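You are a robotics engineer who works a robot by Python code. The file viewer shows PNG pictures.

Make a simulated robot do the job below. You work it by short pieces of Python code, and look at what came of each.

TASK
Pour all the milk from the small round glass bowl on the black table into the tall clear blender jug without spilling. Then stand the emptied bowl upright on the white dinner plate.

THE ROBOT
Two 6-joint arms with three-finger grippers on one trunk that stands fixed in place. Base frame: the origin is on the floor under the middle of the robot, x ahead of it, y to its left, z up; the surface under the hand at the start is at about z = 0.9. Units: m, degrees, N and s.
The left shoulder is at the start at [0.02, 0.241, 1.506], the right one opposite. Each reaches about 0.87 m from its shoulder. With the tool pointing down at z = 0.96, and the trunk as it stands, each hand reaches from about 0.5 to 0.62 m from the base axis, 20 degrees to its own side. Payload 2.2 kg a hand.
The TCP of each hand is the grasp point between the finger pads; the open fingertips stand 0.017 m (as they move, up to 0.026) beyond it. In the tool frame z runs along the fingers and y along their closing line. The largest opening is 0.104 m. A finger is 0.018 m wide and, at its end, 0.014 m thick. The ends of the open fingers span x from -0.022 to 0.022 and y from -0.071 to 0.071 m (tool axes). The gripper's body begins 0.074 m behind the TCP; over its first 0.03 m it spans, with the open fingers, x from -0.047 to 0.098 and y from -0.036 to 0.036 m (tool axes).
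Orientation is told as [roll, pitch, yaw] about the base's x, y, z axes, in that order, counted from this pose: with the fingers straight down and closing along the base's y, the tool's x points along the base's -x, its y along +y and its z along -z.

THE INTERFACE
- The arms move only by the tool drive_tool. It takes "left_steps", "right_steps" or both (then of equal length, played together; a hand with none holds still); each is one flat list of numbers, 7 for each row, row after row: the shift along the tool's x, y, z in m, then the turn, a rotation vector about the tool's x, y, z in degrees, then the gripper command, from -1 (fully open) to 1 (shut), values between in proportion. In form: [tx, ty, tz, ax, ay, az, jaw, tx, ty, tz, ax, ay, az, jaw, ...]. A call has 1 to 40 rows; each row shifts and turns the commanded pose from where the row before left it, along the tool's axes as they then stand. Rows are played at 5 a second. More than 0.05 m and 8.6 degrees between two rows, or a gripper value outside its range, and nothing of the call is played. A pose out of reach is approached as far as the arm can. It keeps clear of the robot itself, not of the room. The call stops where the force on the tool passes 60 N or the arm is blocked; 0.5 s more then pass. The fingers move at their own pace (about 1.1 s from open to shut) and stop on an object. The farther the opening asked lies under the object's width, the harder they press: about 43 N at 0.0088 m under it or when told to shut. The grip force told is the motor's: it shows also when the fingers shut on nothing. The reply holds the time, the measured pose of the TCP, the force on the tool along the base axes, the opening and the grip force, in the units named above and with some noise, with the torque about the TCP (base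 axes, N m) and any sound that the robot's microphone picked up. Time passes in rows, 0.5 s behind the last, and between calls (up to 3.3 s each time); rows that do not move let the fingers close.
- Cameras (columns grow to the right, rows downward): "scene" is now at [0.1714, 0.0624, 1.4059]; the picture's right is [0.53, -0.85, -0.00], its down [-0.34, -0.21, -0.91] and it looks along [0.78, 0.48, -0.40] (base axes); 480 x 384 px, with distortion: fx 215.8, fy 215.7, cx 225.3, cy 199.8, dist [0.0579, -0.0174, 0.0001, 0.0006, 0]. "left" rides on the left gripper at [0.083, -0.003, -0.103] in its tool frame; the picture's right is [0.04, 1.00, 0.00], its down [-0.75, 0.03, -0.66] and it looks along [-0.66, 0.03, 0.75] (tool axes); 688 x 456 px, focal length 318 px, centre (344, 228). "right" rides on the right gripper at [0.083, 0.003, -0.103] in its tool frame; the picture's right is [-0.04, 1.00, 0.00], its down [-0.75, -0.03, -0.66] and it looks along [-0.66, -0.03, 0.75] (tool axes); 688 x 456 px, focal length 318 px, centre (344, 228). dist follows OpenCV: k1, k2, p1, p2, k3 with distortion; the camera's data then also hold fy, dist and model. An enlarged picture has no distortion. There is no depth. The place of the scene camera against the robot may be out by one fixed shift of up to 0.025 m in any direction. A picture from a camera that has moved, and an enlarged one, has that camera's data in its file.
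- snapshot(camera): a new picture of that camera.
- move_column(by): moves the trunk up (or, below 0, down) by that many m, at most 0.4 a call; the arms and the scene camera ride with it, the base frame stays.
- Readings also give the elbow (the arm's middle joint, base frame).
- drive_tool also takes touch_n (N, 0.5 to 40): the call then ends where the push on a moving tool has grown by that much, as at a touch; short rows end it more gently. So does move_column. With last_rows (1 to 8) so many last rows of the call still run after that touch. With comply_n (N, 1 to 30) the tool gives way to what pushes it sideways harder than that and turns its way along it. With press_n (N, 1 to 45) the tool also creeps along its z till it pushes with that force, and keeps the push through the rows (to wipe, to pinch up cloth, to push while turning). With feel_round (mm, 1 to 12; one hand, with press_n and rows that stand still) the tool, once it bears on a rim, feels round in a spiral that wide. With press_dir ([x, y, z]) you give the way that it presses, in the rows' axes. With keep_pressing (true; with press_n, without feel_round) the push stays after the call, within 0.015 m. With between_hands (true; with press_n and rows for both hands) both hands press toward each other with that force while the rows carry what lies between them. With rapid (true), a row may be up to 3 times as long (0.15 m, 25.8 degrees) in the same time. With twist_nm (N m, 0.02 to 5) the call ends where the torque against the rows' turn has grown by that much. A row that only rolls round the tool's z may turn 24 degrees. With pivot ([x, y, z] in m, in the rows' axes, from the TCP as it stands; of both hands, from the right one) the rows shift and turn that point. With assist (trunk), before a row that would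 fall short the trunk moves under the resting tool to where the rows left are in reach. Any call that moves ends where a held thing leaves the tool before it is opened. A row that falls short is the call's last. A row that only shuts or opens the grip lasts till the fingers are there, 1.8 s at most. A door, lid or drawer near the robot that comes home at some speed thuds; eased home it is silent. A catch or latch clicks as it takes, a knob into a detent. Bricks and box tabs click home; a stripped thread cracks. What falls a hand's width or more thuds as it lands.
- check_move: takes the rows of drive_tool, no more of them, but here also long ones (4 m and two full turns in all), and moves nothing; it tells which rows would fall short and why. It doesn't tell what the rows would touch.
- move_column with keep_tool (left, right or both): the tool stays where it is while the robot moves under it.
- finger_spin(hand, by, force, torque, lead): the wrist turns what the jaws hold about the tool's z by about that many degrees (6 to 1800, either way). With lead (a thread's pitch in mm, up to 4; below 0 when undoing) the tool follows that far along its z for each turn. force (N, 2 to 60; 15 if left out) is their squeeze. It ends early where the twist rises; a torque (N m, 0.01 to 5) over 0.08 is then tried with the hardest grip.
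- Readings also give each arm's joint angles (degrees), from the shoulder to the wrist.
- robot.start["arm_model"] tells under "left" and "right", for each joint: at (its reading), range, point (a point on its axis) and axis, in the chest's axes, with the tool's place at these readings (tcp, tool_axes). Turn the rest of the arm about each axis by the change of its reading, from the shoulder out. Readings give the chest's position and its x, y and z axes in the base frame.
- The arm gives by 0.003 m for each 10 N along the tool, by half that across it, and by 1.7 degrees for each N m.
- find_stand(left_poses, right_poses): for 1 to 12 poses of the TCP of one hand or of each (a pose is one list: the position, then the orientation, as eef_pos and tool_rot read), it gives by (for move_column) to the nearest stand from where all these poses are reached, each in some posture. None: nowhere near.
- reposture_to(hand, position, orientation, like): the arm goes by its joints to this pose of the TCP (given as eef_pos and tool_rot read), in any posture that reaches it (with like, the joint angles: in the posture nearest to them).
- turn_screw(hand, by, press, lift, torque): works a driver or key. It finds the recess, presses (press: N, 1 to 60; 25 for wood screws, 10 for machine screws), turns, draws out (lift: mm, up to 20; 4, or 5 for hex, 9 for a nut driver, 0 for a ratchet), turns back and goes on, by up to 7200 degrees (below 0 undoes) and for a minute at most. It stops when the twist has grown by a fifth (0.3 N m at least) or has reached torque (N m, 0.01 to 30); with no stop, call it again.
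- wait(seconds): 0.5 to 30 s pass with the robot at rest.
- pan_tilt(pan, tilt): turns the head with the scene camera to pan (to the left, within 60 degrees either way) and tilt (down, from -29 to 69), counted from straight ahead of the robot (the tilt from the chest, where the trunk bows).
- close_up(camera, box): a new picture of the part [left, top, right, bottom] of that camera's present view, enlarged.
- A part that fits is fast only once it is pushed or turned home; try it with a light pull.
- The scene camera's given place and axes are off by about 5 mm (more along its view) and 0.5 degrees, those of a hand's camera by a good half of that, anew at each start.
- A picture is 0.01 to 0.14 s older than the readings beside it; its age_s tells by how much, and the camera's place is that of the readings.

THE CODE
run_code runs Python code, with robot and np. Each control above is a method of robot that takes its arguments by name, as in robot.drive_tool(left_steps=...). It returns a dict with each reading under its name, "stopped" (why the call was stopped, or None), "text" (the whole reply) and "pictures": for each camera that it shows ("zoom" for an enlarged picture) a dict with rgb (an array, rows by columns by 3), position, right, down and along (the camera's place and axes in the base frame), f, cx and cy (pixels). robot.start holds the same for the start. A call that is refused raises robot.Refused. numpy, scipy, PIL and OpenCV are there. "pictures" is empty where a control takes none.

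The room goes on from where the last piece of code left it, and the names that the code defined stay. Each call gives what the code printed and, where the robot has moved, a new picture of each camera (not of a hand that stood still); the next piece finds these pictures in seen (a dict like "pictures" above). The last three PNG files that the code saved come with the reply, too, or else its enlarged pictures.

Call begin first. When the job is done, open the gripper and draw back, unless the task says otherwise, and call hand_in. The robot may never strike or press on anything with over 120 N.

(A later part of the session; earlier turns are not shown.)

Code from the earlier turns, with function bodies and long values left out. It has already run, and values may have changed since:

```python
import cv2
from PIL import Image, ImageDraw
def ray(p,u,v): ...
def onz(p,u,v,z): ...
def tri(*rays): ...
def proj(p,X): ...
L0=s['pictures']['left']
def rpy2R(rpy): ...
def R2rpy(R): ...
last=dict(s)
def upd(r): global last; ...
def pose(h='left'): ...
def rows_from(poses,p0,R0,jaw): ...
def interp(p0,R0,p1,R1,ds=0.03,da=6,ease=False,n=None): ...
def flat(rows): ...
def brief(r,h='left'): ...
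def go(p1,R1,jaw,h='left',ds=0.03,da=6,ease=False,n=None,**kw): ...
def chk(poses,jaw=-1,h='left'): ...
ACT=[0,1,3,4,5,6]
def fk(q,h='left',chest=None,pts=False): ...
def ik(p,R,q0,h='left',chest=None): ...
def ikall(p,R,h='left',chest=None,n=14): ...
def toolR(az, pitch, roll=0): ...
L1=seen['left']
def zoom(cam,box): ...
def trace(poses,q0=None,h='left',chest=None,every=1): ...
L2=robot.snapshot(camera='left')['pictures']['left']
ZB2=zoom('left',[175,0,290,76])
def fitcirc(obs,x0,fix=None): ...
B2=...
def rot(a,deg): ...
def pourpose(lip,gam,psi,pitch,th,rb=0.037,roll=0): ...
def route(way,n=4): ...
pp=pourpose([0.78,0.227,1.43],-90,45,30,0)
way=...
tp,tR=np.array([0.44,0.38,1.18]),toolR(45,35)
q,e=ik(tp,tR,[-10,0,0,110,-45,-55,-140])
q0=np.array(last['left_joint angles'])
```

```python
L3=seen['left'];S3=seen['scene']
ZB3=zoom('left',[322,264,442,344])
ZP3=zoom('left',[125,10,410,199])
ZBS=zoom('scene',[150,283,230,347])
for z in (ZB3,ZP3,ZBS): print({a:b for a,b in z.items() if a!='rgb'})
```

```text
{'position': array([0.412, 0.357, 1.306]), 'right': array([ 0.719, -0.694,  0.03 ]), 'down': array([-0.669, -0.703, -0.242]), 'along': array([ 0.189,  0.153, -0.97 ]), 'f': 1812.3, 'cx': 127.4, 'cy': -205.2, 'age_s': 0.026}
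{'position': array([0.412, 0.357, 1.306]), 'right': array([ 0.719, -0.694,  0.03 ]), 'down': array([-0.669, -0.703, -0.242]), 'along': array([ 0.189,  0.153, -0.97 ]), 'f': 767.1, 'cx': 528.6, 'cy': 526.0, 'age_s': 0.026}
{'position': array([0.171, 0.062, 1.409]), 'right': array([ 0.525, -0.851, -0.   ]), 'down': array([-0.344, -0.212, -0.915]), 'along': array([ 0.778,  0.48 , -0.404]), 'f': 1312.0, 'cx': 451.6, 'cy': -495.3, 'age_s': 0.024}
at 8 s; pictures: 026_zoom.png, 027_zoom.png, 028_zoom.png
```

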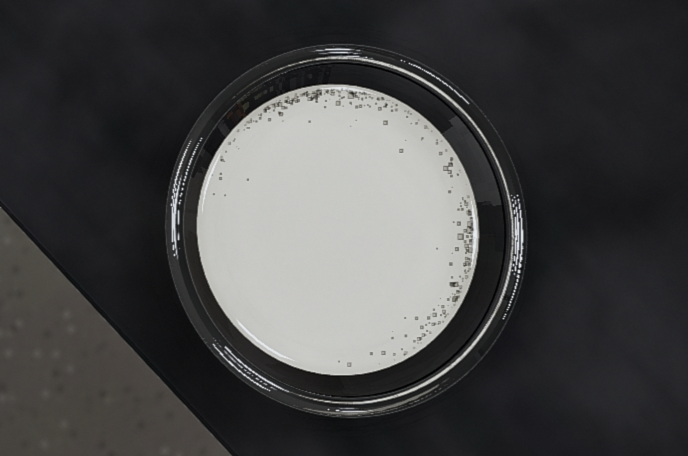

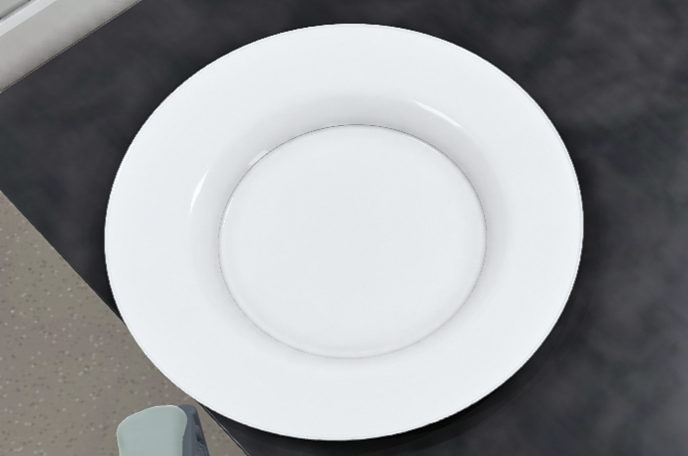

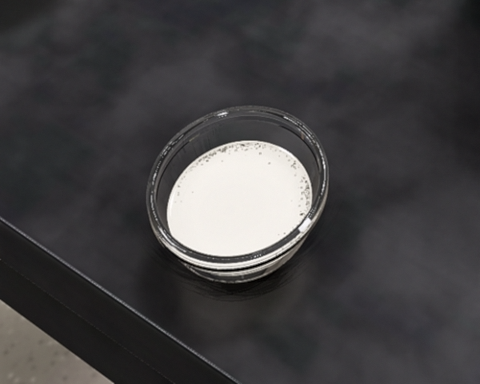

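```python
np.set_printoptions(precision=4,suppress=True,linewidth=160)
def blob(p,seed,thr=150,n=24):
    g=p['rgb'].mean(2);m=(g>thr).astype(np.uint8)
    m=cv2.morphologyEx(m,cv2.MORPH_OPEN,np.ones((3,3)))
    k,lab=cv2.connectedComponents(m);m=(lab==lab[seed[1],seed[0]]).astype(np.uint8)
    c=max(cv2.findContours(m,cv2.RETR_EXTERNAL,cv2.CHAIN_APPROX_NONE)[0],key=len)
    h=cv2.convexHull(c)[:,0]
    return [tuple(x+0.5) for x in h[::max(1,len(h)//n)]]
B3=[(165,230),(346,43),(527,230),(346,418),(218,98),(474,98),(218,362),(474,362)]
print('rim',fitcirc([(ZB2,B2),(ZB3,B3)],[0.45,0.32,0.94,0.04]))
M3=blob(ZB3,(340,230));M2=blob(ZB2,(330,120))
print('milk',fitcirc([(ZB2,M2),(ZB3,M3)],[0.45,0.32,0.93,0.03]))
P3=[(105,240),(120,170),(185,83),(270,36),(355,24),(450,42),(535,100),(583,220),(560,310),(490,392),(345,440),(240,420),(150,357)]
P0=blob(L0,(390,73));
print('plate',fitcirc([(ZP3,P3),(L0,P0)],[0.53,0.6,0.93,0.13]))
W3=[(219,240),(355,125),(487,235),(345,358),(260,160),(450,160),(258,326),(445,320)]
for z in (0.905,0.91): print('well',fitcirc([(ZP3,W3)],[0.53,0.6,0.91,0.07],{2:z}))
print('corner',tri(ray(L3,103,64),ray(L0,501,14)))
print('milk c',tri(ray(L0,257.5,31.5),ray(L1,269,21.5),ray(L2,230.5,20.5),ray(L3,381,304)))
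print('lid',tri(ray(L0,321.5,193),ray(L1,401.5,140),ray(L2,433,109),ray(L3,516,25)))
```

```text
rim (array([0.4574, 0.322 , 0.9467, 0.0362]), np.float64(2.2467018937868377))
milk (array([0.4562, 0.3223, 0.9381, 0.0283]), np.float64(2.3244194455523397))
plate (array([0.5428, 0.613 , 0.9309, 0.1326]), np.float64(3.6686306158471838))
well (array([0.5378, 0.6186, 0.905 , 0.0779]), np.float64(0.4778288275715024))
well (array([0.5363, 0.6154, 0.91  , 0.077 ]), np.float64(0.47186640223498544))
corner (array([0.4099, 0.8359, 0.9076]), [0.002676733342706354, 0.0026767333427062737])
milk c (array([0.4564, 0.3202, 0.9371]), [0.003825588099069261, 0.00329179190451486, 0.0027634319616812006, 0.004244402381114691])
lid (array([0.8544, 0.4525, 0.959 ]), [0.0007832424802286246, 0.003828113649173349, 0.005422200165528044, 0.005425249966079134])
at 8 s; pictures: none, as the robot has not moved
```

```python
RH0=pose('right')
tg=(np.array([0.44,-0.03,1.02]),toolR(85,52,180))
p,R=pose('right')
mid=(np.array([0.46,-0.12,1.10]),toolR(60,62,180))
trace(route([(p,R),mid,tg],2),h='right')
r=chk([mid,tg],h='right')
if 'every row' in r['text']:
    go(*mid,-1,h='right');go(*tg,-1,h='right')
```

```text
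0 [ 0.5146 -0.2414  1.1178] [  29.   -0.   85.   -0. -115.    0.] err 0.0000 elb [ 0.2141 -0.2414  1.2252]
1 [ 0.4873 -0.1807  1.1089] [  18.   -4.  100.    6. -107.  -26.] err 0.0000 elb [ 0.155  -0.2164  1.1939]
2 [ 0.46 -0.12  1.1 ] [  10.   -7.  105.   17. -100.  -54.] err 0.0000 elb [ 0.1106 -0.1999  1.18  ]
3 [ 0.45  -0.075  1.06 ] [  9. -10.  97.  22. -95. -68.] err 0.0000 elb [ 0.1038 -0.1846  1.1805]
4 [ 0.44 -0.03  1.02] [ 10. -12.  85.  26. -91. -82.] err 0.0000 elb [ 0.1106 -0.1717  1.1848]
right hand would fall short: row 2 (row 2: the arm would meet the robot's body; short by 0.082 m and 18.0 degrees; no clear posture reaches the last pose from here; it does with the tool turned by [11.0, 7.0, 7.0] degrees about the base axes; with assist the robot looks for a place from which the rows are in reach)
at 8 s; pictures: scene
```

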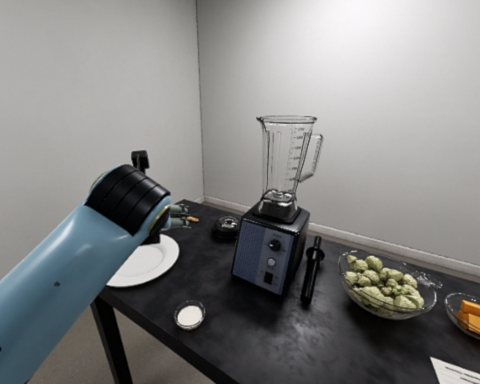

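```python
tg=(np.array([0.48,-0.10,1.02]),toolR(90,52,180))
mid=(np.array([0.49,-0.16,1.09]),toolR(60,65,180))
trace(route([pose('right'),mid,tg],2),h='right')
r=chk([mid,tg],h='right')
if 'every row' in r['text']:
    go(*mid,-1,h='right');go(*tg,-1,h='right')
    R1=robot.snapshot(camera='right')['pictures']['right']
    uv=proj(R1,[0.457,0.321,0.925])[0];print(uv)
    ZB4=zoom('right',[uv[0]-57,uv[1]-38,uv[0]+57,uv[1]+38])
```

```text
0 [ 0.5146 -0.2414  1.1178] [  29.   -0.   85.   -0. -115.    0.] err 0.0000 elb [ 0.2141 -0.2414  1.2252]
1 [ 0.5023 -0.2007  1.1039] [  21.   -1.   95.    8. -106.  -26.] err 0.0000 elb [ 0.1702 -0.2342  1.1999]
2 [ 0.49 -0.16  1.09] [ 16.  -1.  97.  21. -99. -54.] err 0.0000 elb [ 0.1414 -0.2376  1.1874]
3 [ 0.485 -0.13   1.055] [ 16.  -1.  88.  30. -95. -70.] err 0.0000 elb [ 0.1442 -0.2383  1.1885]
4 [ 0.48 -0.1   1.02] [ 19.  -1.  75.  37. -93. -87.] err 0.0000 elb [ 0.1619 -0.2334  1.196 ]
every row is in reach
t 11.1 stop None pos [0.4895, -0.1608, 1.0908] rot [0.1, -24.8, 60.1] F [0.0, -0.6, -0.4] T [0.03, -0.01, -0.02] gap 0.1041 grip 0.0 
   q [15.7, -0.5, 0.0, 97.2, 21.1, -99.3, -54.1] elbow [0.1376, -0.2395, 1.187] chest [0.0004, -0.0005, 1.5095]
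t 12.8 stop None pos [0.4805, -0.0995, 1.0192] rot [-0.4, -38.3, 90.1] F [0.1, -0.4, 0.8] T [-0.02, -0.01, 0.01] gap 0.1041 grip 0.1 
   q [19.2, -1.3, 0.0, 74.7, 37.1, -92.5, -87.5] elbow [0.1632, -0.2327, 1.195] chest [0.0005, -0.0004, 1.5095]
[362.6165 215.7179]
at 13 s; pictures: scene, right, 035_zoom.png
```

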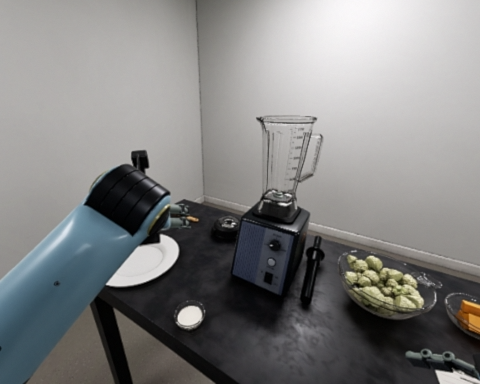

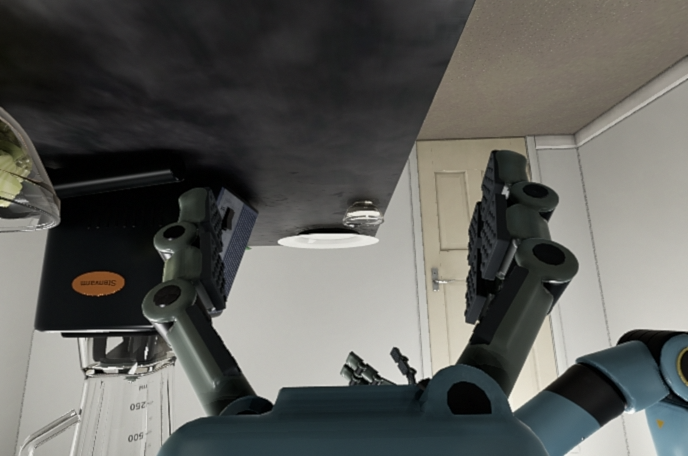

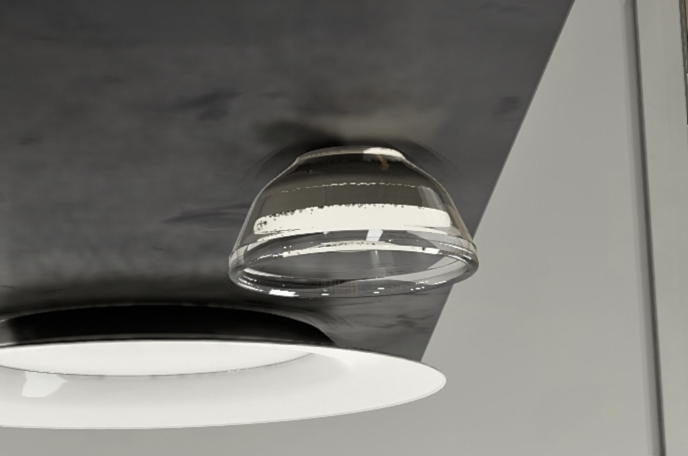

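```python
c,e=tri(ray(ZB3,346,230),ray(ZB4,354,267));print('rim',c,e)
o,d=ray(ZB4,352,157);print('foot',o+d*(c[1]-o[1])/d[1])
o,d=ray(ZB4,352,222);print('milk',o+d*(c[1]-o[1])/d[1])
print('r',125/ZB4['f']*np.linalg.norm(c-o),181/ZB3['f']*np.linalg.norm(c-ZB3['position']))
print('corner',tri(ray(L3,103,64),ray(L0,501,14),ray(ZB4,420,368)))
for az in (45,35,25):
    print(az)
    way=[([0.45,0.36,1.10],toolR(az,32)),([0.457,0.321,1.0],toolR(az,32)),([0.457,0.321,0.94],toolR(az,32)),([0.457,0.321,0.98],toolR(az,32)),([0.48,0.37,1.10],toolR(az+5,32)),([0.56,0.37,1.30],toolR(40,32)),([0.64,0.32,1.45],toolR(45,32)),([0.78,0.19,1.44],toolR(45,32))]
    Q=trace(way);chk(way)
```

```text
rim [0.4547 0.3214 0.9353] [0.000697355976722652, 0.0006973559767224958]
foot [0.4549 0.3214 0.902 ]
milk [0.4556 0.3214 0.9218]
r 0.03683818942906096 0.037405452555733056
corner (array([0.4074, 0.8465, 0.8904]), [0.005883807136343598, 0.007544746856343292, 0.008046466896934609])
45
0 [0.45 0.36 1.1 ] [  -7.   -2.  111.  -44.  -63. -130.] err 0.0000 elb [0.008  0.2304 1.1656]
1 [0.457 0.321 1.   ] [  -6.   -7.   91.  -59.  -50. -114.] err 0.0000 elb [0.0165 0.197  1.168 ]
2 [0.457 0.321 0.94 ] [  -3.   -6.   77.  -66.  -45. -100.] err 0.0000 elb [0.0332 0.2045 1.1674]
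3 [0.457 0.321 0.98 ] [  -5.   -7.   87.  -61.  -48. -109.] err 0.0000 elb [0.0206 0.1997 1.1677]
4 [0.48 0.37 1.1 ] [  -0.   -2.  104.  -47.  -66. -126.] err 0.0000 elb [0.0495 0.231  1.1666]
5 [0.56 0.37 1.3 ] [  23.    3.  113.  -30.  -87. -152.] err 0.0000 elb [0.1805 0.26   1.2055]
6 [0.64 0.32 1.45] [  51.   -8.   93.  -45.  -95. -156.] err 0.0000 elb [0.3049 0.1946 1.3215]
7 [0.78 0.19 1.44] [  82.  -16.   23.  -52.  -75. -120.] err 0.0000 elb [0.3511 0.1462 1.4951]
every row is in reach
35
0 [0.45 0.36 1.1 ] [ -10.    4.  114.  -33.  -58. -137.] err 0.0000 elb [-0.0123  0.2638  1.1675]
1 [0.457 0.321 1.   ] [  -9.   -4.   95.  -49.  -43. -123.] err 0.0000 elb [-0.0039  0.2182  1.1668]
2 [0.457 0.321 0.94 ] [  -6.   -3.   81.  -60.  -36. -109.] err 0.0000 elb [0.0123 0.2222 1.1658]
3 [0.457 0.321 0.98 ] [  -8.   -4.   90.  -52.  -40. -119.] err 0.0000 elb [0.0001 0.2196 1.1664]
4 [0.48 0.37 1.1 ] [  -4.    3.  108.  -37.  -60. -133.] err 0.0000 elb [0.0274 0.2579 1.1657]
5 [0.56 0.37 1.3 ] [  23.    3.  113.  -30.  -87. -152.] err 0.0000 elb [0.1805 0.26   1.2055]
6 [0.64 0.32 1.45] [  51.   -8.   93.  -45.  -95. -156.] err 0.0000 elb [0.3049 0.1946 1.3215]
7 [0.78 0.19 1.44] [  82.  -16.   23.  -52.  -75. -120.] err 0.0000 elb [0.3511 0.1462 1.4951]
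every row is in reach
25
0 [0.45 0.36 1.1 ] [ -13.   11.  116.  -21.  -53. -142.] err 0.0000 elb [-0.0283  0.305   1.1748]
1 [0.457 0.321 1.   ] [ -12.    1.   97.  -37.  -36. -134.] err 0.0000 elb [-0.0194  0.2452  1.1675]
2 [0.457 0.321 0.94 ] [  -9.    1.   83.  -49.  -28. -120.] err 0.0000 elb [-0.0033  0.2443  1.166 ]
3 [0.457 0.321 0.98 ] [ -11.    1.   93.  -40.  -33. -130.] err 0.0000 elb [-0.0154  0.2449  1.1671]
4 [0.48 0.37 1.1 ] [  -7.    9.  110.  -25.  -55. -140.] err 0.0000 elb [0.0092 0.2925 1.1693]
5 [0.56 0.37 1.3 ] [  23.    3.  113.  -30.  -87. -152.] err 0.0000 elb [0.1805 0.26   1.2055]
6 [0.64 0.32 1.45] [  51.   -8.   93.  -45.  -95. -156.] err 0.0000 elb [0.3049 0.1946 1.3215]
7 [0.78 0.19 1.44] [  82.  -16.   23.  -52.  -75. -120.] err 0.0000 elb [0.3511 0.1462 1.4951]
every row is in reach
at 13 s; pictures: scene
```

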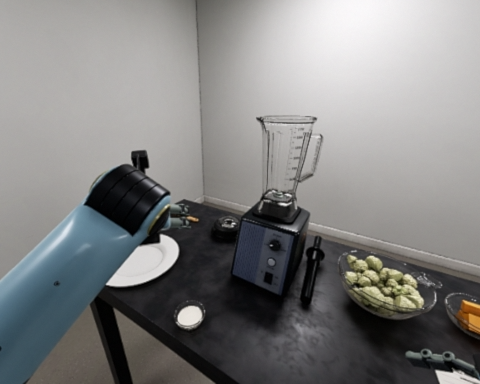

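```python
BC=np.array([0.4552,0.3214,0.9335])
RG=toolR(35,30);Z0=0.008
PG=BC-Z0*RG[:,2];print(PG)
def jaw(gap): return 1-2*gap/0.104
go([0.45,0.35,1.09],toolR(38,31),-1)
r=go(PG+[0,0,0.06],RG,jaw(0.074),ds=0.015)
upd(robot.wait(seconds=0.5));brief(last)
L4=robot.snapshot(camera='left')['pictures']['left']
uv=proj(R1,[0.44,0.321,0.96])[0]
ZR5=zoom('right',[uv[0]-75,uv[1]-50,uv[0]+75,uv[1]+50])
Image.fromarray(ZR5['rgb'][::-1,::-1]).save('side.png')
```

```text
[0.4495 0.3174 0.9375]
t 14.0 stop None pos [0.451, 0.3482, 1.0875] rot [-0.3, 59.1, -141.7] F [-0.4, 0.3, -0.3] T [0.02, -0.01, -0.01] gap 0.1041 grip 0.1 
   q [-9.9, -1.4, 0.0, 111.0, -41.4, -55.7, -132.9] elbow [-0.0082, 0.2341, 1.1667] chest [0.0004, -0.0005, 1.5095]
t 15.9 stop None pos [0.4488, 0.3171, 0.9992] rot [0.0, 60.2, -145.2] F [-0.5, 0.0, 0.4] T [0.0, 0.05, -0.01] gap 0.074 grip 0.1 
   q [-11.0, -4.7, 0.0, 95.1, -53.9, -40.2, -119.6] elbow [-0.017, 0.2139, 1.1658] chest [0.0005, -0.0005, 1.5095]
t 16.4 stop None pos [0.4487, 0.3171, 0.9992] rot [0.1, 60.1, -145.1] F [0.8, -0.4, -0.3] T [-0.01, -0.03, -0.02] gap 0.074 grip 0.1 
   q [-11.0, -4.7, 0.0, 95.1, -53.9, -40.2, -119.6] elbow [-0.017, 0.2139, 1.1658] chest [0.0004, -0.0005, 1.5095]
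at 16 s; pictures: scene, left, side.png
```

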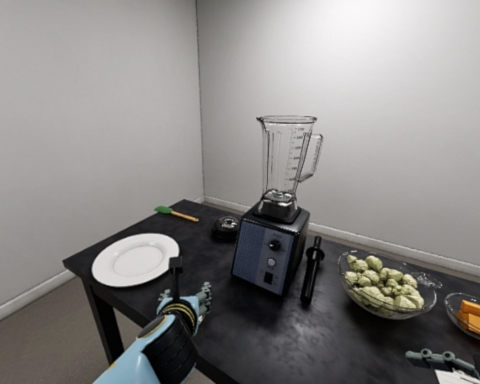

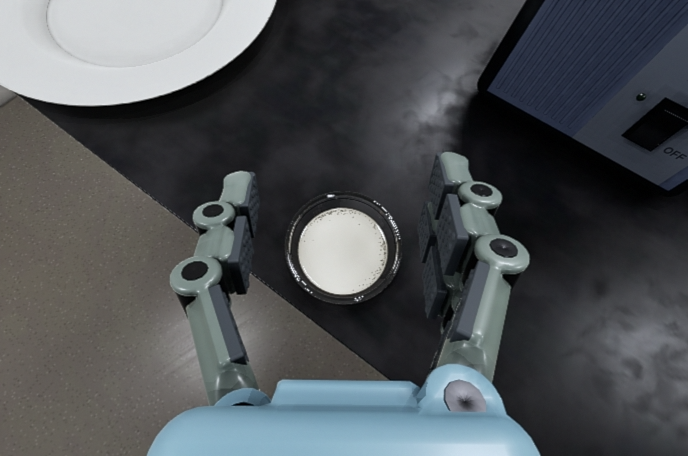

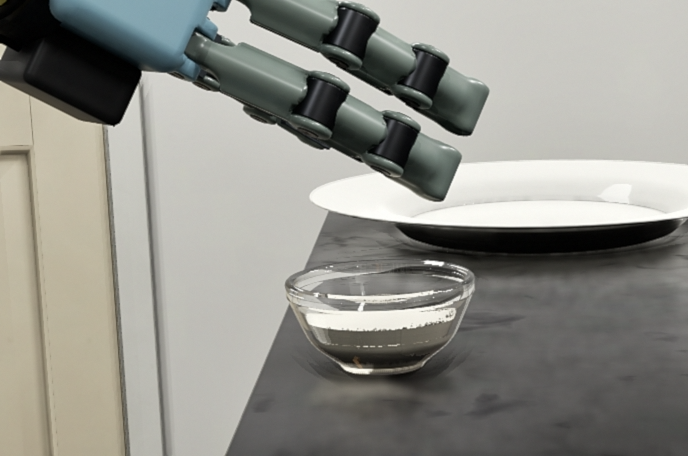

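```python
p,R=pose()
def overlay(pic,lines,name,flip=False,sc=1):
    im=Image.fromarray(pic['rgb']).resize((pic['rgb'].shape[1]*sc,pic['rgb'].shape[0]*sc),Image.LANCZOS);d=ImageDraw.Draw(im)
    for pts,col in lines:
        uv=proj(pic,np.array(pts))*sc;d.line([tuple(x) for x in uv],fill=col,width=1)
    if flip: im=im.rotate(180)
    im.save(name)
def circ(c,r,Q=np.eye(3)):
    a=np.linspace(0,2*np.pi,73);return np.array(c)+(Q@np.stack([r*np.cos(a),r*np.sin(a),0*a])).T
def rect(p,R,x0,x1,y,z0,z1): return [p+R@np.array(v) for v in [(x0,y,z0),(x1,y,z0),(x1,y,z1),(x0,y,z1),(x0,y,z0)]]
ln=[(circ(BC,0.0372),'red'),(rect(p,R,0.004,0.022,0.037,0,0.022),'yellow'),(rect(p,R,-0.022,-0.004,0.037,0,0.022),'yellow'),(rect(p,R,-0.009,0.009,-0.037,0,0.022),'cyan')]
overlay(ZR5,ln,'a.png',True,2)
ZL4=zoom('left',[200,130,500,329])
overlay(ZL4,ln,'b.png',False,2)
print(onz(L4,344.5,247,0.9335))
```

```text
[0.4539 0.3176 0.9335]
at 16 s; pictures: a.png, b.png
```

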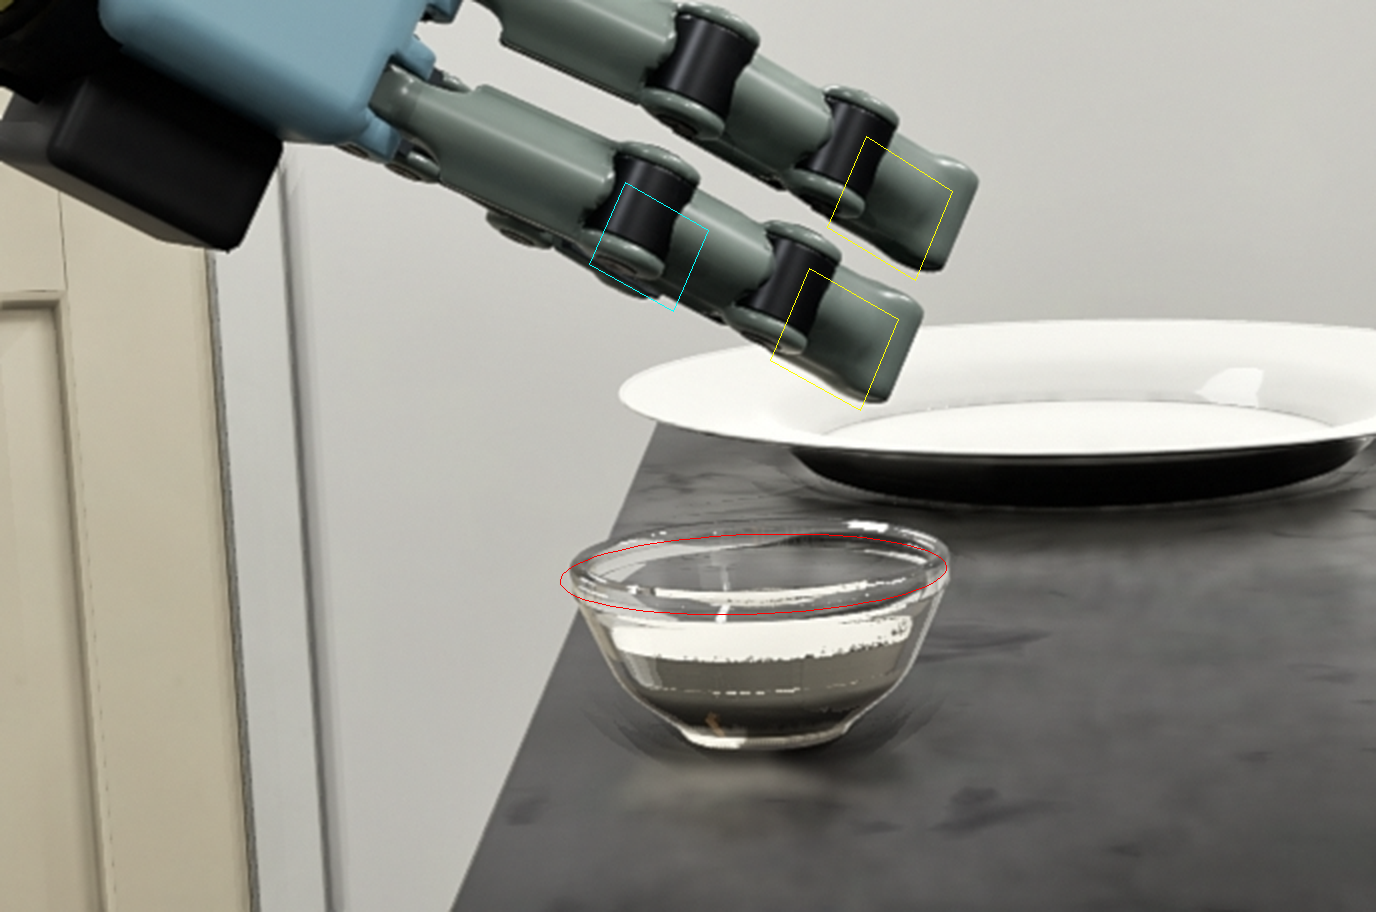

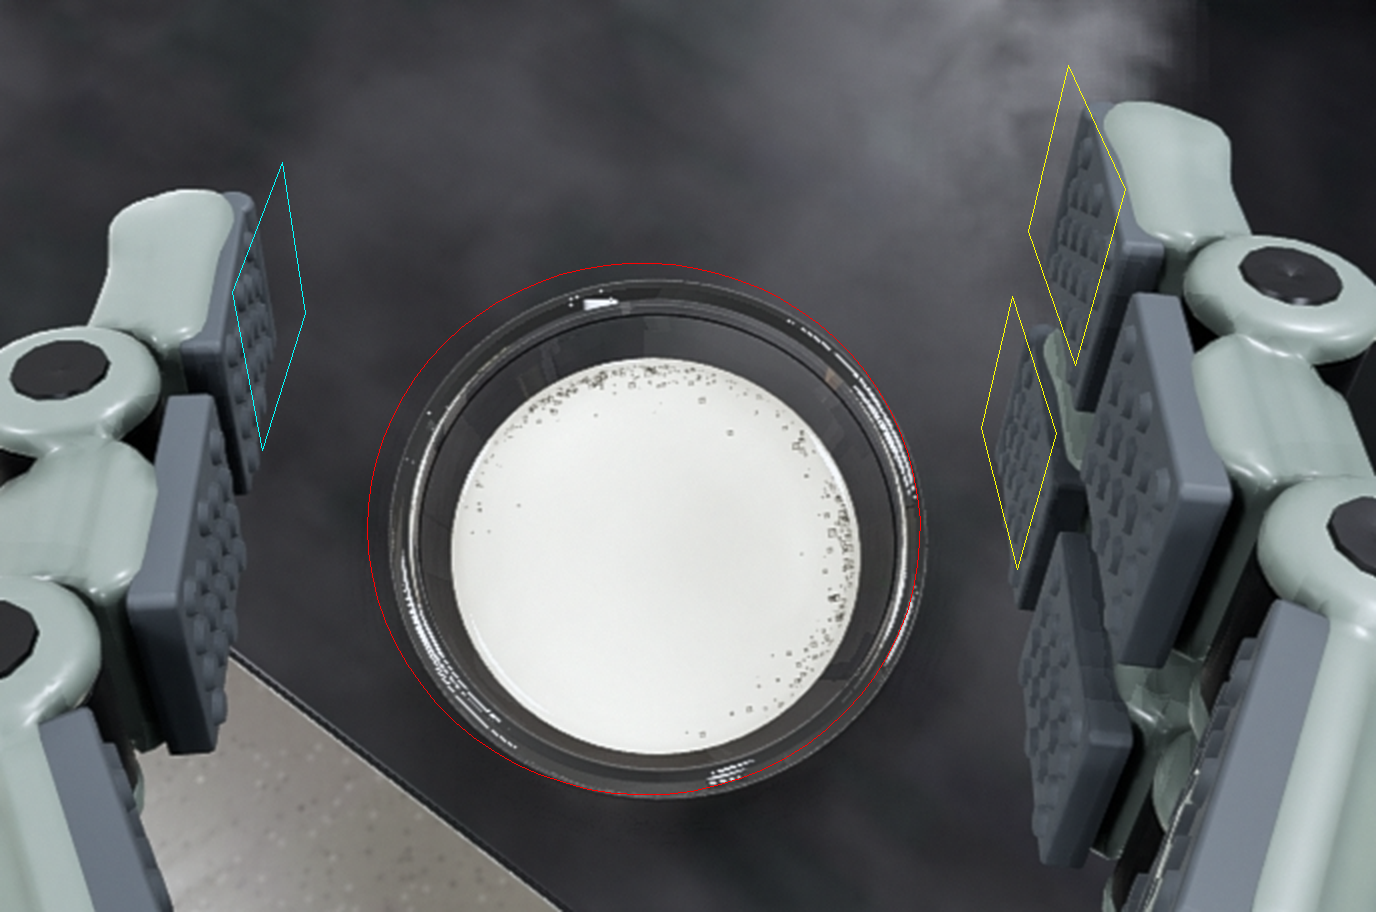

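```python
BC=np.array([0.4555,0.3193,0.9335]);PG=BC-Z0*RG[:,2]
upd(robot.drive_tool(left_steps=[0,0,0,0,0,0,-1]))
go(PG+[0,0,0.02],RG,-1,ds=0.01,touch_n=5)
r=go(PG,RG,-1,ds=0.004,touch_n=4)
print(PG,pose()[0]-PG)
p,R=pose()
uv=proj(R1,[0.44,0.321,0.94])[0]
ZR5=zoom('right',[uv[0]-60,uv[1]-40,uv[0]+60,uv[1]+40])
Image.fromarray(ZR5['rgb'][::-1,::-1]).save('side.png')
```

```text
t 19.3 stop None pos [0.4508, 0.3145, 0.9568] rot [0.1, 59.7, -144.6] F [0.0, 0.6, -0.3] T [-0.02, -0.01, -0.01] gap 0.1036 grip 0.3 
   q [-8.5, -4.6, 0.0, 85.3, -61.4, -37.0, -109.5] elbow [-0.0001, 0.2158, 1.1672] chest [0.0006, -0.0005, 1.5095]
t 20.7 stop None pos [0.4489, 0.3186, 0.9397] rot [0.1, 60.2, -145.2] F [0.3, 0.0, 1.0] T [0.01, -0.02, -0.03] gap 0.1034 grip 0.0 
   q [-8.0, -3.7, 0.0, 81.0, -65.7, -34.8, -103.6] elbow [0.0028, 0.2209, 1.169] chest [0.0006, -0.0004, 1.5095]
[0.4498 0.3153 0.9375] [-0.0009  0.0033  0.0022]
at 21 s; pictures: scene, left, side.png
```

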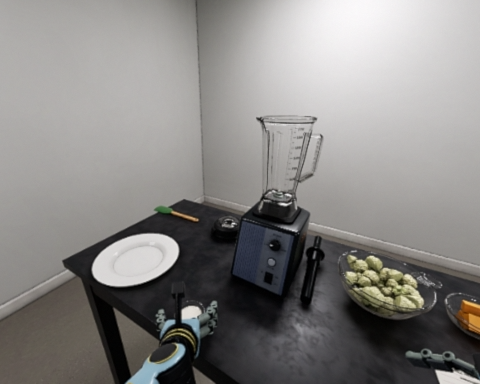

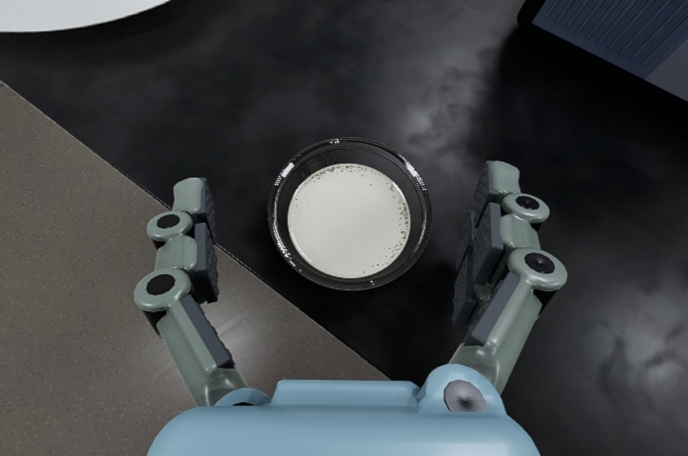

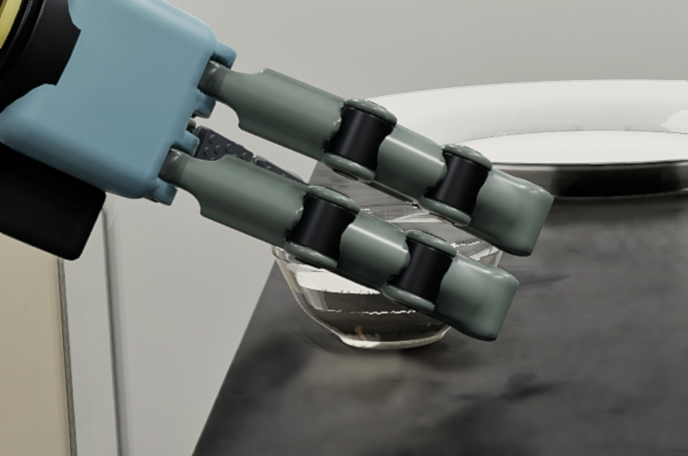

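```python
def nudge(d,j,h='left',n=2,**kw):
    p,R=pose(h);v=R.T@np.array(d,float)/n
    r=upd(robot.drive_tool(**{h+'_steps':flat([list(v)+[0,0,0,j]]*n)},**kw));brief(r,h);return r
nudge(PG-pose()[0],-1,touch_n=4)
nudge([0,0,0],jaw(0.084),n=3)
print(pose()[0]-PG)
ZL5=zoom('left',[200,120,500,319])
p,R=pose()
print('bowl in left cam',onz(ZL5,344,228,0.9335))
```

```text
t 21.6 stop None pos [0.45, 0.3144, 0.9363] rot [0.1, 60.1, -145.1] F [0.3, -0.6, 0.1] T [0.0, -0.01, -0.01] gap 0.1034 grip 0.0 
   q [-7.6, -4.2, 0.0, 80.1, -66.8, -34.7, -102.8] elbow [0.0063, 0.2144, 1.1644] chest [0.0005, -0.0004, 1.5095]
t 22.5 stop None pos [0.4504, 0.3152, 0.9364] rot [0.0, 60.1, -145.2] F [0.2, -0.2, 0.7] T [0.02, 0.01, 0.0] gap 0.0843 grip 0.1 
   q [-7.6, -4.2, 0.0, 80.2, -66.6, -34.7, -103.0] elbow [0.0063, 0.2144, 1.1644] chest [0.0005, -0.0005, 1.5095]
[ 0.0006 -0.0001 -0.0011]
bowl in left cam [0.4513 0.3129 0.9335]
at 23 s; pictures: scene, left, 055_zoom.png
```

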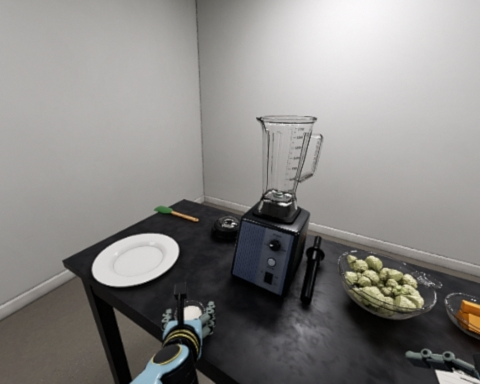

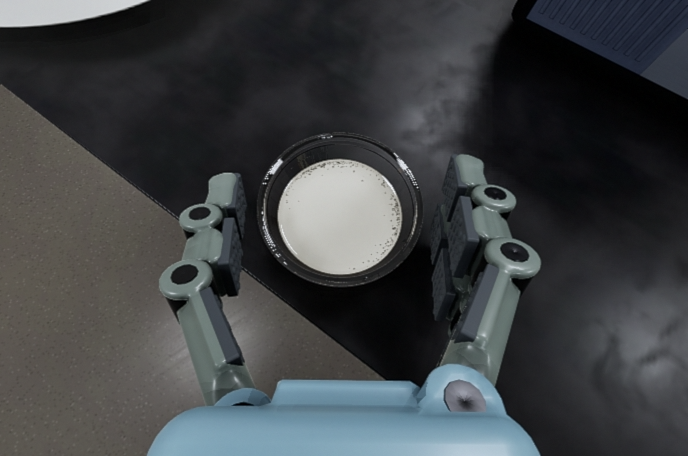

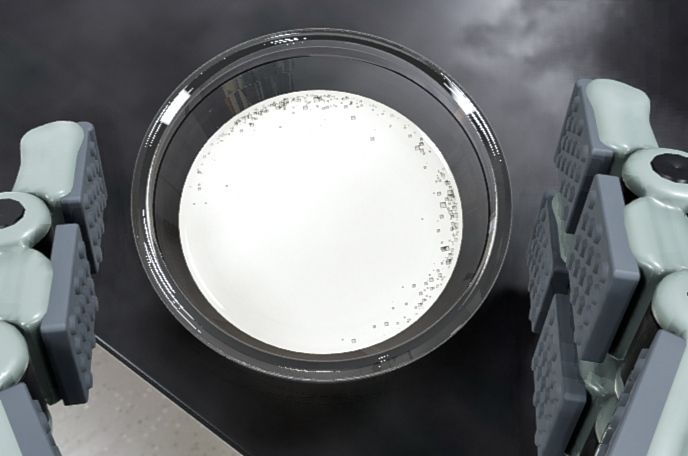

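```python
rows=[[0,0,0,0,0,0,jaw(g)] for g in (0.080,0.076,0.072,0.068,0.068,0.068)]
r=upd(robot.drive_tool(left_steps=flat(rows)));brief(r)
ZL6=zoom('left',[200,120,500,319])
uv=proj(R1,[0.44,0.321,0.94])[0]
ZR6=zoom('right',[uv[0]-60,uv[1]-40,uv[0]+60,uv[1]+40])
Image.fromarray(ZL6['rgb']).save('top.png');Image.fromarray(ZR6['rgb'][::-1,::-1]).save('side.png')
```

```text
t 23.9 stop None pos [0.45, 0.3144, 0.9366] rot [0.0, 60.0, -145.2] F [-0.5, 0.0, 0.8] T [0.02, 0.02, 0.0] gap 0.0701 grip 8.1 
   q [-7.5, -4.2, 0.0, 80.2, -66.6, -34.7, -103.1] elbow [0.0063, 0.2144, 1.1644] chest [0.0005, -0.0004, 1.5095]
at 24 s; pictures: scene, left, top.png, side.png
```

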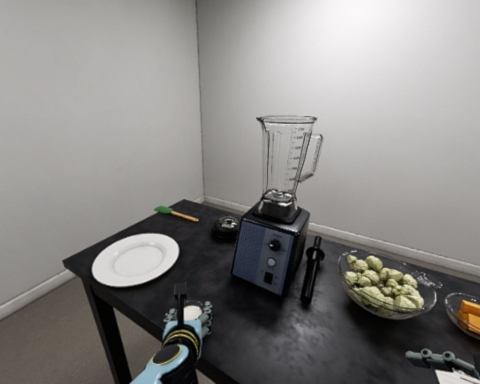

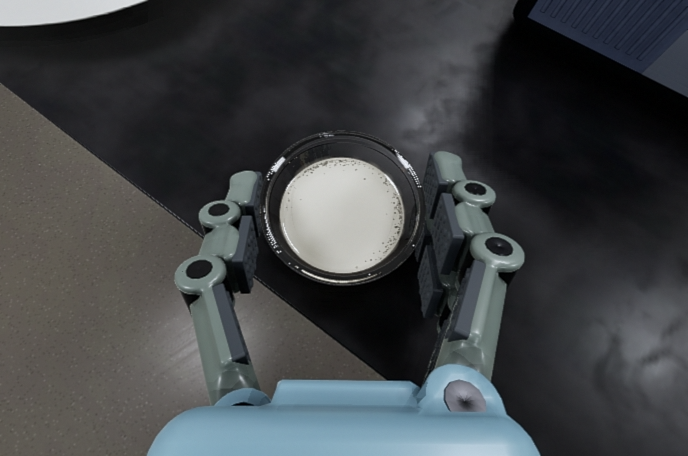

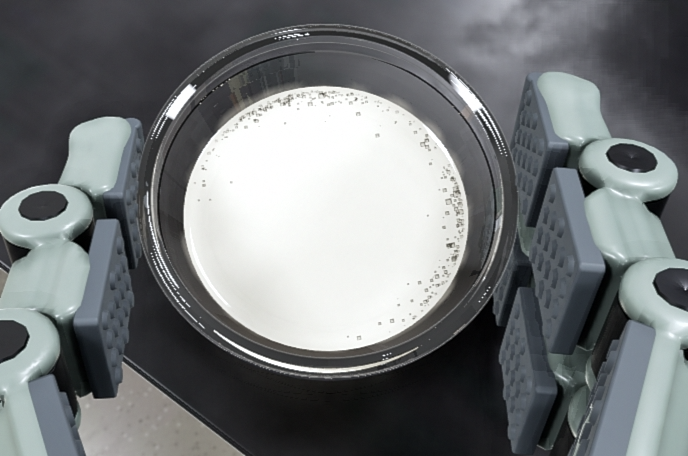

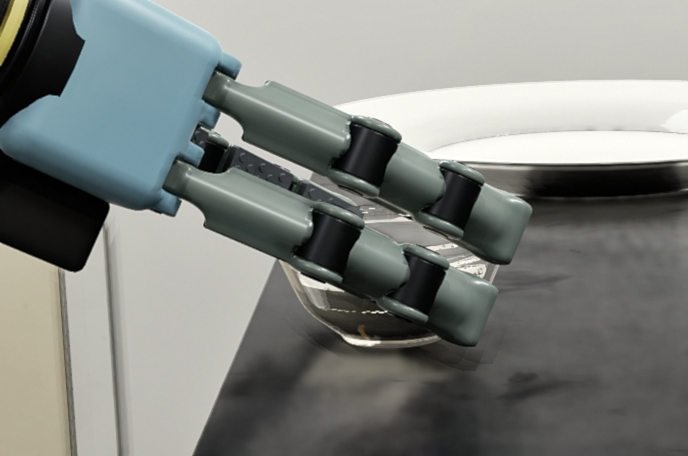

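```python
JG=jaw(0.0645)
r=upd(robot.drive_tool(left_steps=flat([[0,0,0,0,0,0,JG]]*3)));brief(r)
PGRASP,RGRASP=pose()
ZL7=zoom('left',[200,120,500,319])
r=nudge([0,0,0.015],JG,n=6)
ZL8=zoom('left',[200,120,500,319])
uv=proj(R1,[0.44,0.321,0.945])[0]
ZR6=zoom('right',[uv[0]-60,uv[1]-40,uv[0]+60,uv[1]+40])
Image.fromarray(ZL7['rgb']).save('top0.png');Image.fromarray(ZL8['rgb']).save('top.png');Image.fromarray(ZR6['rgb'][::-1,::-1]).save('side.png')
```

```text
t 24.9 stop None pos [0.45, 0.3139, 0.9367] rot [0.0, 60.0, -145.2] F [-0.1, 0.3, 0.4] T [0.0, 0.02, -0.01] gap 0.0701 grip 23.8 
   q [-7.5, -4.3, 0.0, 80.2, -66.5, -34.8, -103.2] elbow [0.0063, 0.2144, 1.1644] chest [0.0005, -0.0004, 1.5095]
t 26.7 stop None pos [0.4497, 0.3141, 0.9514] rot [0.0, 60.1, -145.3] F [0.3, -0.1, -0.4] T [-0.02, -0.03, 0.0] gap 0.0683 grip 13.5 
   q [-8.5, -4.4, 0.0, 83.9, -63.2, -35.9, -107.5] elbow [-0.0009, 0.2156, 1.1682] chest [0.0005, -0.0005, 1.5095]
at 27 s; pictures: scene, left, top0.png, top.png, side.png
```

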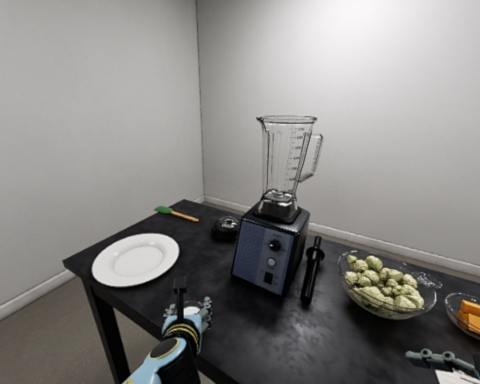

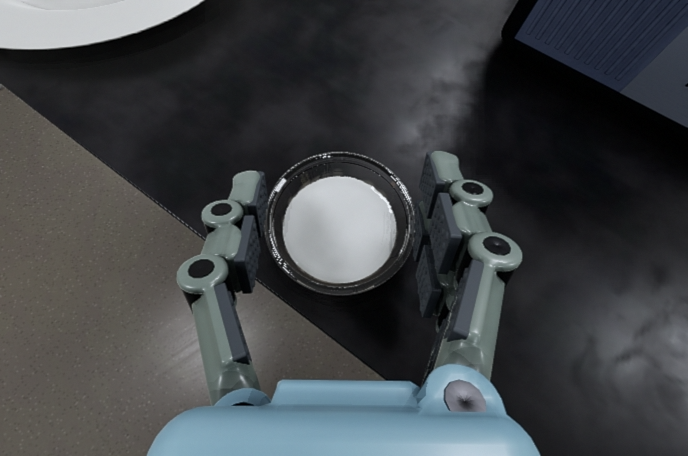

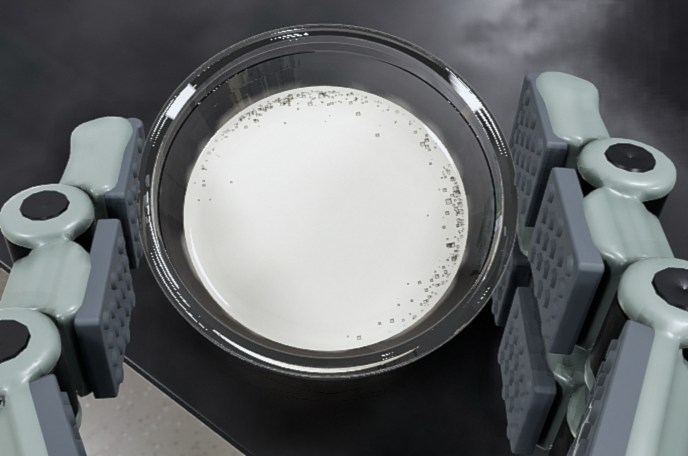

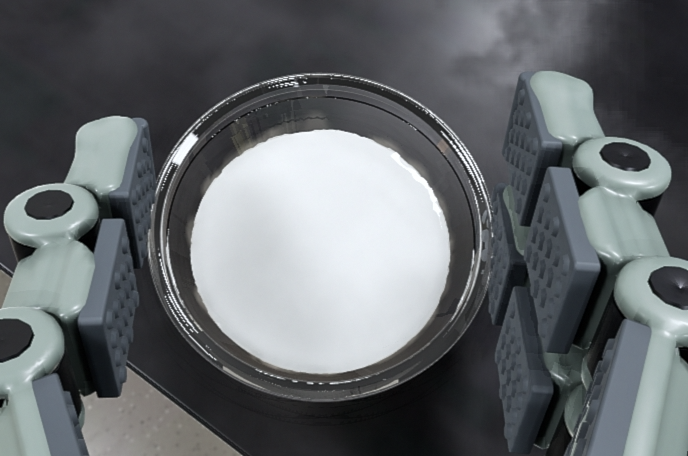

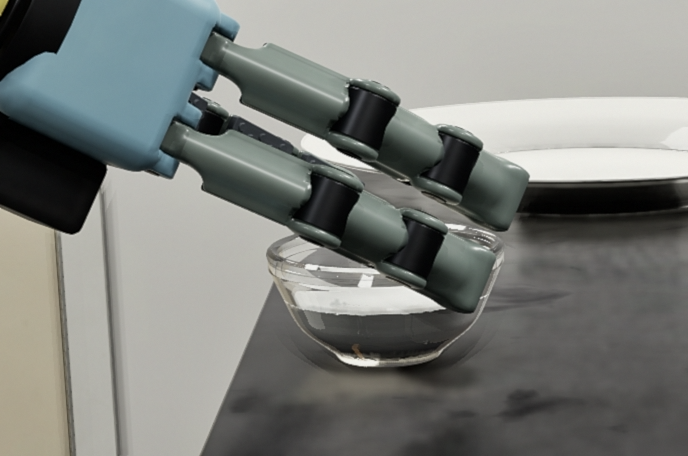

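```python
print(r['text'])
r=upd(robot.wait(seconds=1.5));brief(r)
uv=proj(R1,[0.455,0.321,0.925])[0]
ZR7=zoom('right',[uv[0]-45,uv[1]-30,uv[0]+45,uv[1]+30])
Image.fromarray(ZR7['rgb'][::-1,::-1]).save('side.png')
a=zoom('left',[215,160,335,280]);b=zoom('left',[370,140,490,320])
Image.fromarray(a['rgb']).save('a.png');Image.fromarray(b['rgb']).save('b.png')
```

```text
time_s: 26.7
left_eef_pos: [0.4497, 0.3141, 0.9514]
left_tool_rot: [0.0, 60.1, -145.3]
left_force: [0.3, -0.1, -0.4]
left_ft_torque: [-0.02, -0.03, 0.0]
left_finger_gap: 0.0683
left_grasp_force: 13.5
left_joint angles: [-8.5, -4.4, 0.0, 83.9, -63.2, -35.9, -107.5]
left_elbow: [-0.0009, 0.2156, 1.1682]
right_eef_pos: [0.4807, -0.0995, 1.0189]
right_tool_rot: [-0.3, -38.2, 90.0]
right_force: [0.9, 0.3, 0.4]
right_ft_torque: [-0.01, -0.02, -0.03]
right_finger_gap: 0.1041
right_grasp_force: 0.1
right_joint angles: [19.2, -1.3, 0.0, 74.7, 37.0, -92.5, -87.4]
right_elbow: [0.1621, -0.2343, 1.1961]
left joints allow a turn about the tool's z of: [60.0, -280.0]
trunk travel left (down, up): [-0.698, 0.044]
chest position: [0.0005, -0.0005, 1.5095]
chest axes: [[1.0, 0.0, -0.0007], [0.0, 1.0, 0.0], [0.0007, 0.0, 1.0]]
head pan, tilt: [31.7, 23.8]
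t 28.6 stop None pos [0.4495, 0.314, 0.9514] rot [0.0, 60.1, -145.3] F [1.0, 0.8, 2.1] T [0.0, -0.04, 0.01] gap 0.0683 grip 13.3 
   q [-8.5, -4.4, 0.0, 83.9, -63.3, -35.9, -107.4] elbow [-0.0009, 0.2156, 1.1682] chest [0.0004, -0.0005, 1.5095]
at 29 s; pictures: scene, side.png, a.png, b.png
```

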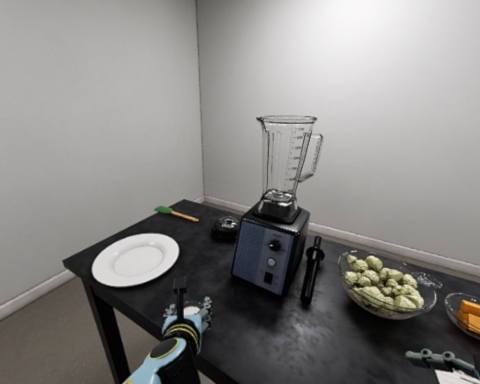

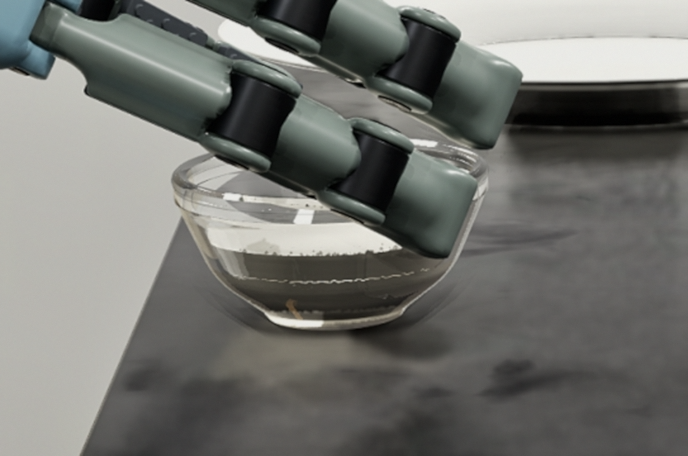

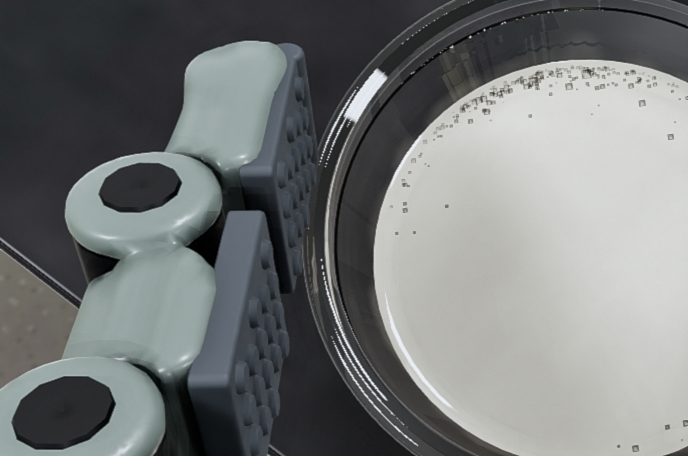

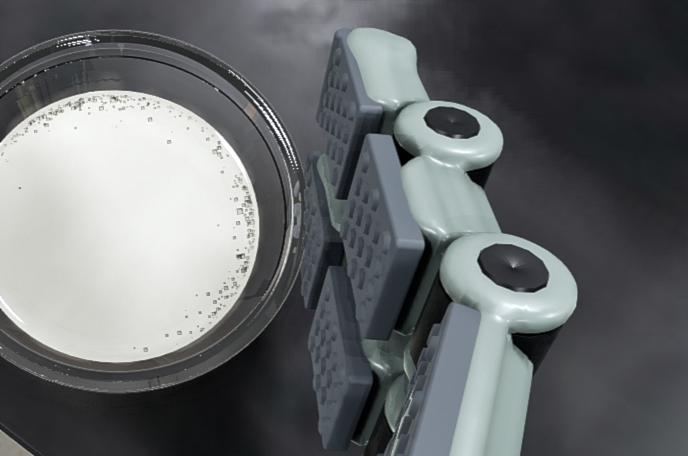

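```python
ZL9=zoom('left',[200,120,500,319])
rows=[[0,0,0,0,0,0,jaw(g)] for g in (0.068,0.072,0.078,0.086,0.095,0.095)]
r=upd(robot.drive_tool(left_steps=flat(rows)));brief(r)
r=upd(robot.wait(seconds=1));brief(r)
ZL10=zoom('left',[200,120,500,319])
ZR8=zoom('right',[uv[0]-45,uv[1]-30,uv[0]+45,uv[1]+30])
Image.fromarray(ZL9['rgb']).save('a.png');Image.fromarray(ZL10['rgb']).save('b.png');Image.fromarray(ZR8['rgb'][::-1,::-1]).save('side.png')
```

```text
t 30.5 stop None pos [0.45, 0.3139, 0.9509] rot [-0.1, 60.0, -145.2] F [0.5, -0.7, -0.5] T [-0.02, 0.0, 0.03] gap 0.0944 grip 0.0 
   q [-8.4, -4.5, 0.0, 83.8, -63.1, -36.0, -107.6] elbow [-0.0009, 0.2156, 1.1682] chest [0.0005, -0.0005, 1.5095]
t 31.5 stop None pos [0.45, 0.314, 0.9509] rot [-0.1, 60.0, -145.2] F [-0.2, -0.7, 0.2] T [-0.01, 0.01, 0.03] gap 0.0944 grip 0.1 
   q [-8.4, -4.4, 0.0, 83.8, -63.1, -36.0, -107.6] elbow [-0.0009, 0.2156, 1.1682] chest [0.0004, -0.0005, 1.5095]
at 32 s; pictures: scene, left, a.png, b.png, side.png
```

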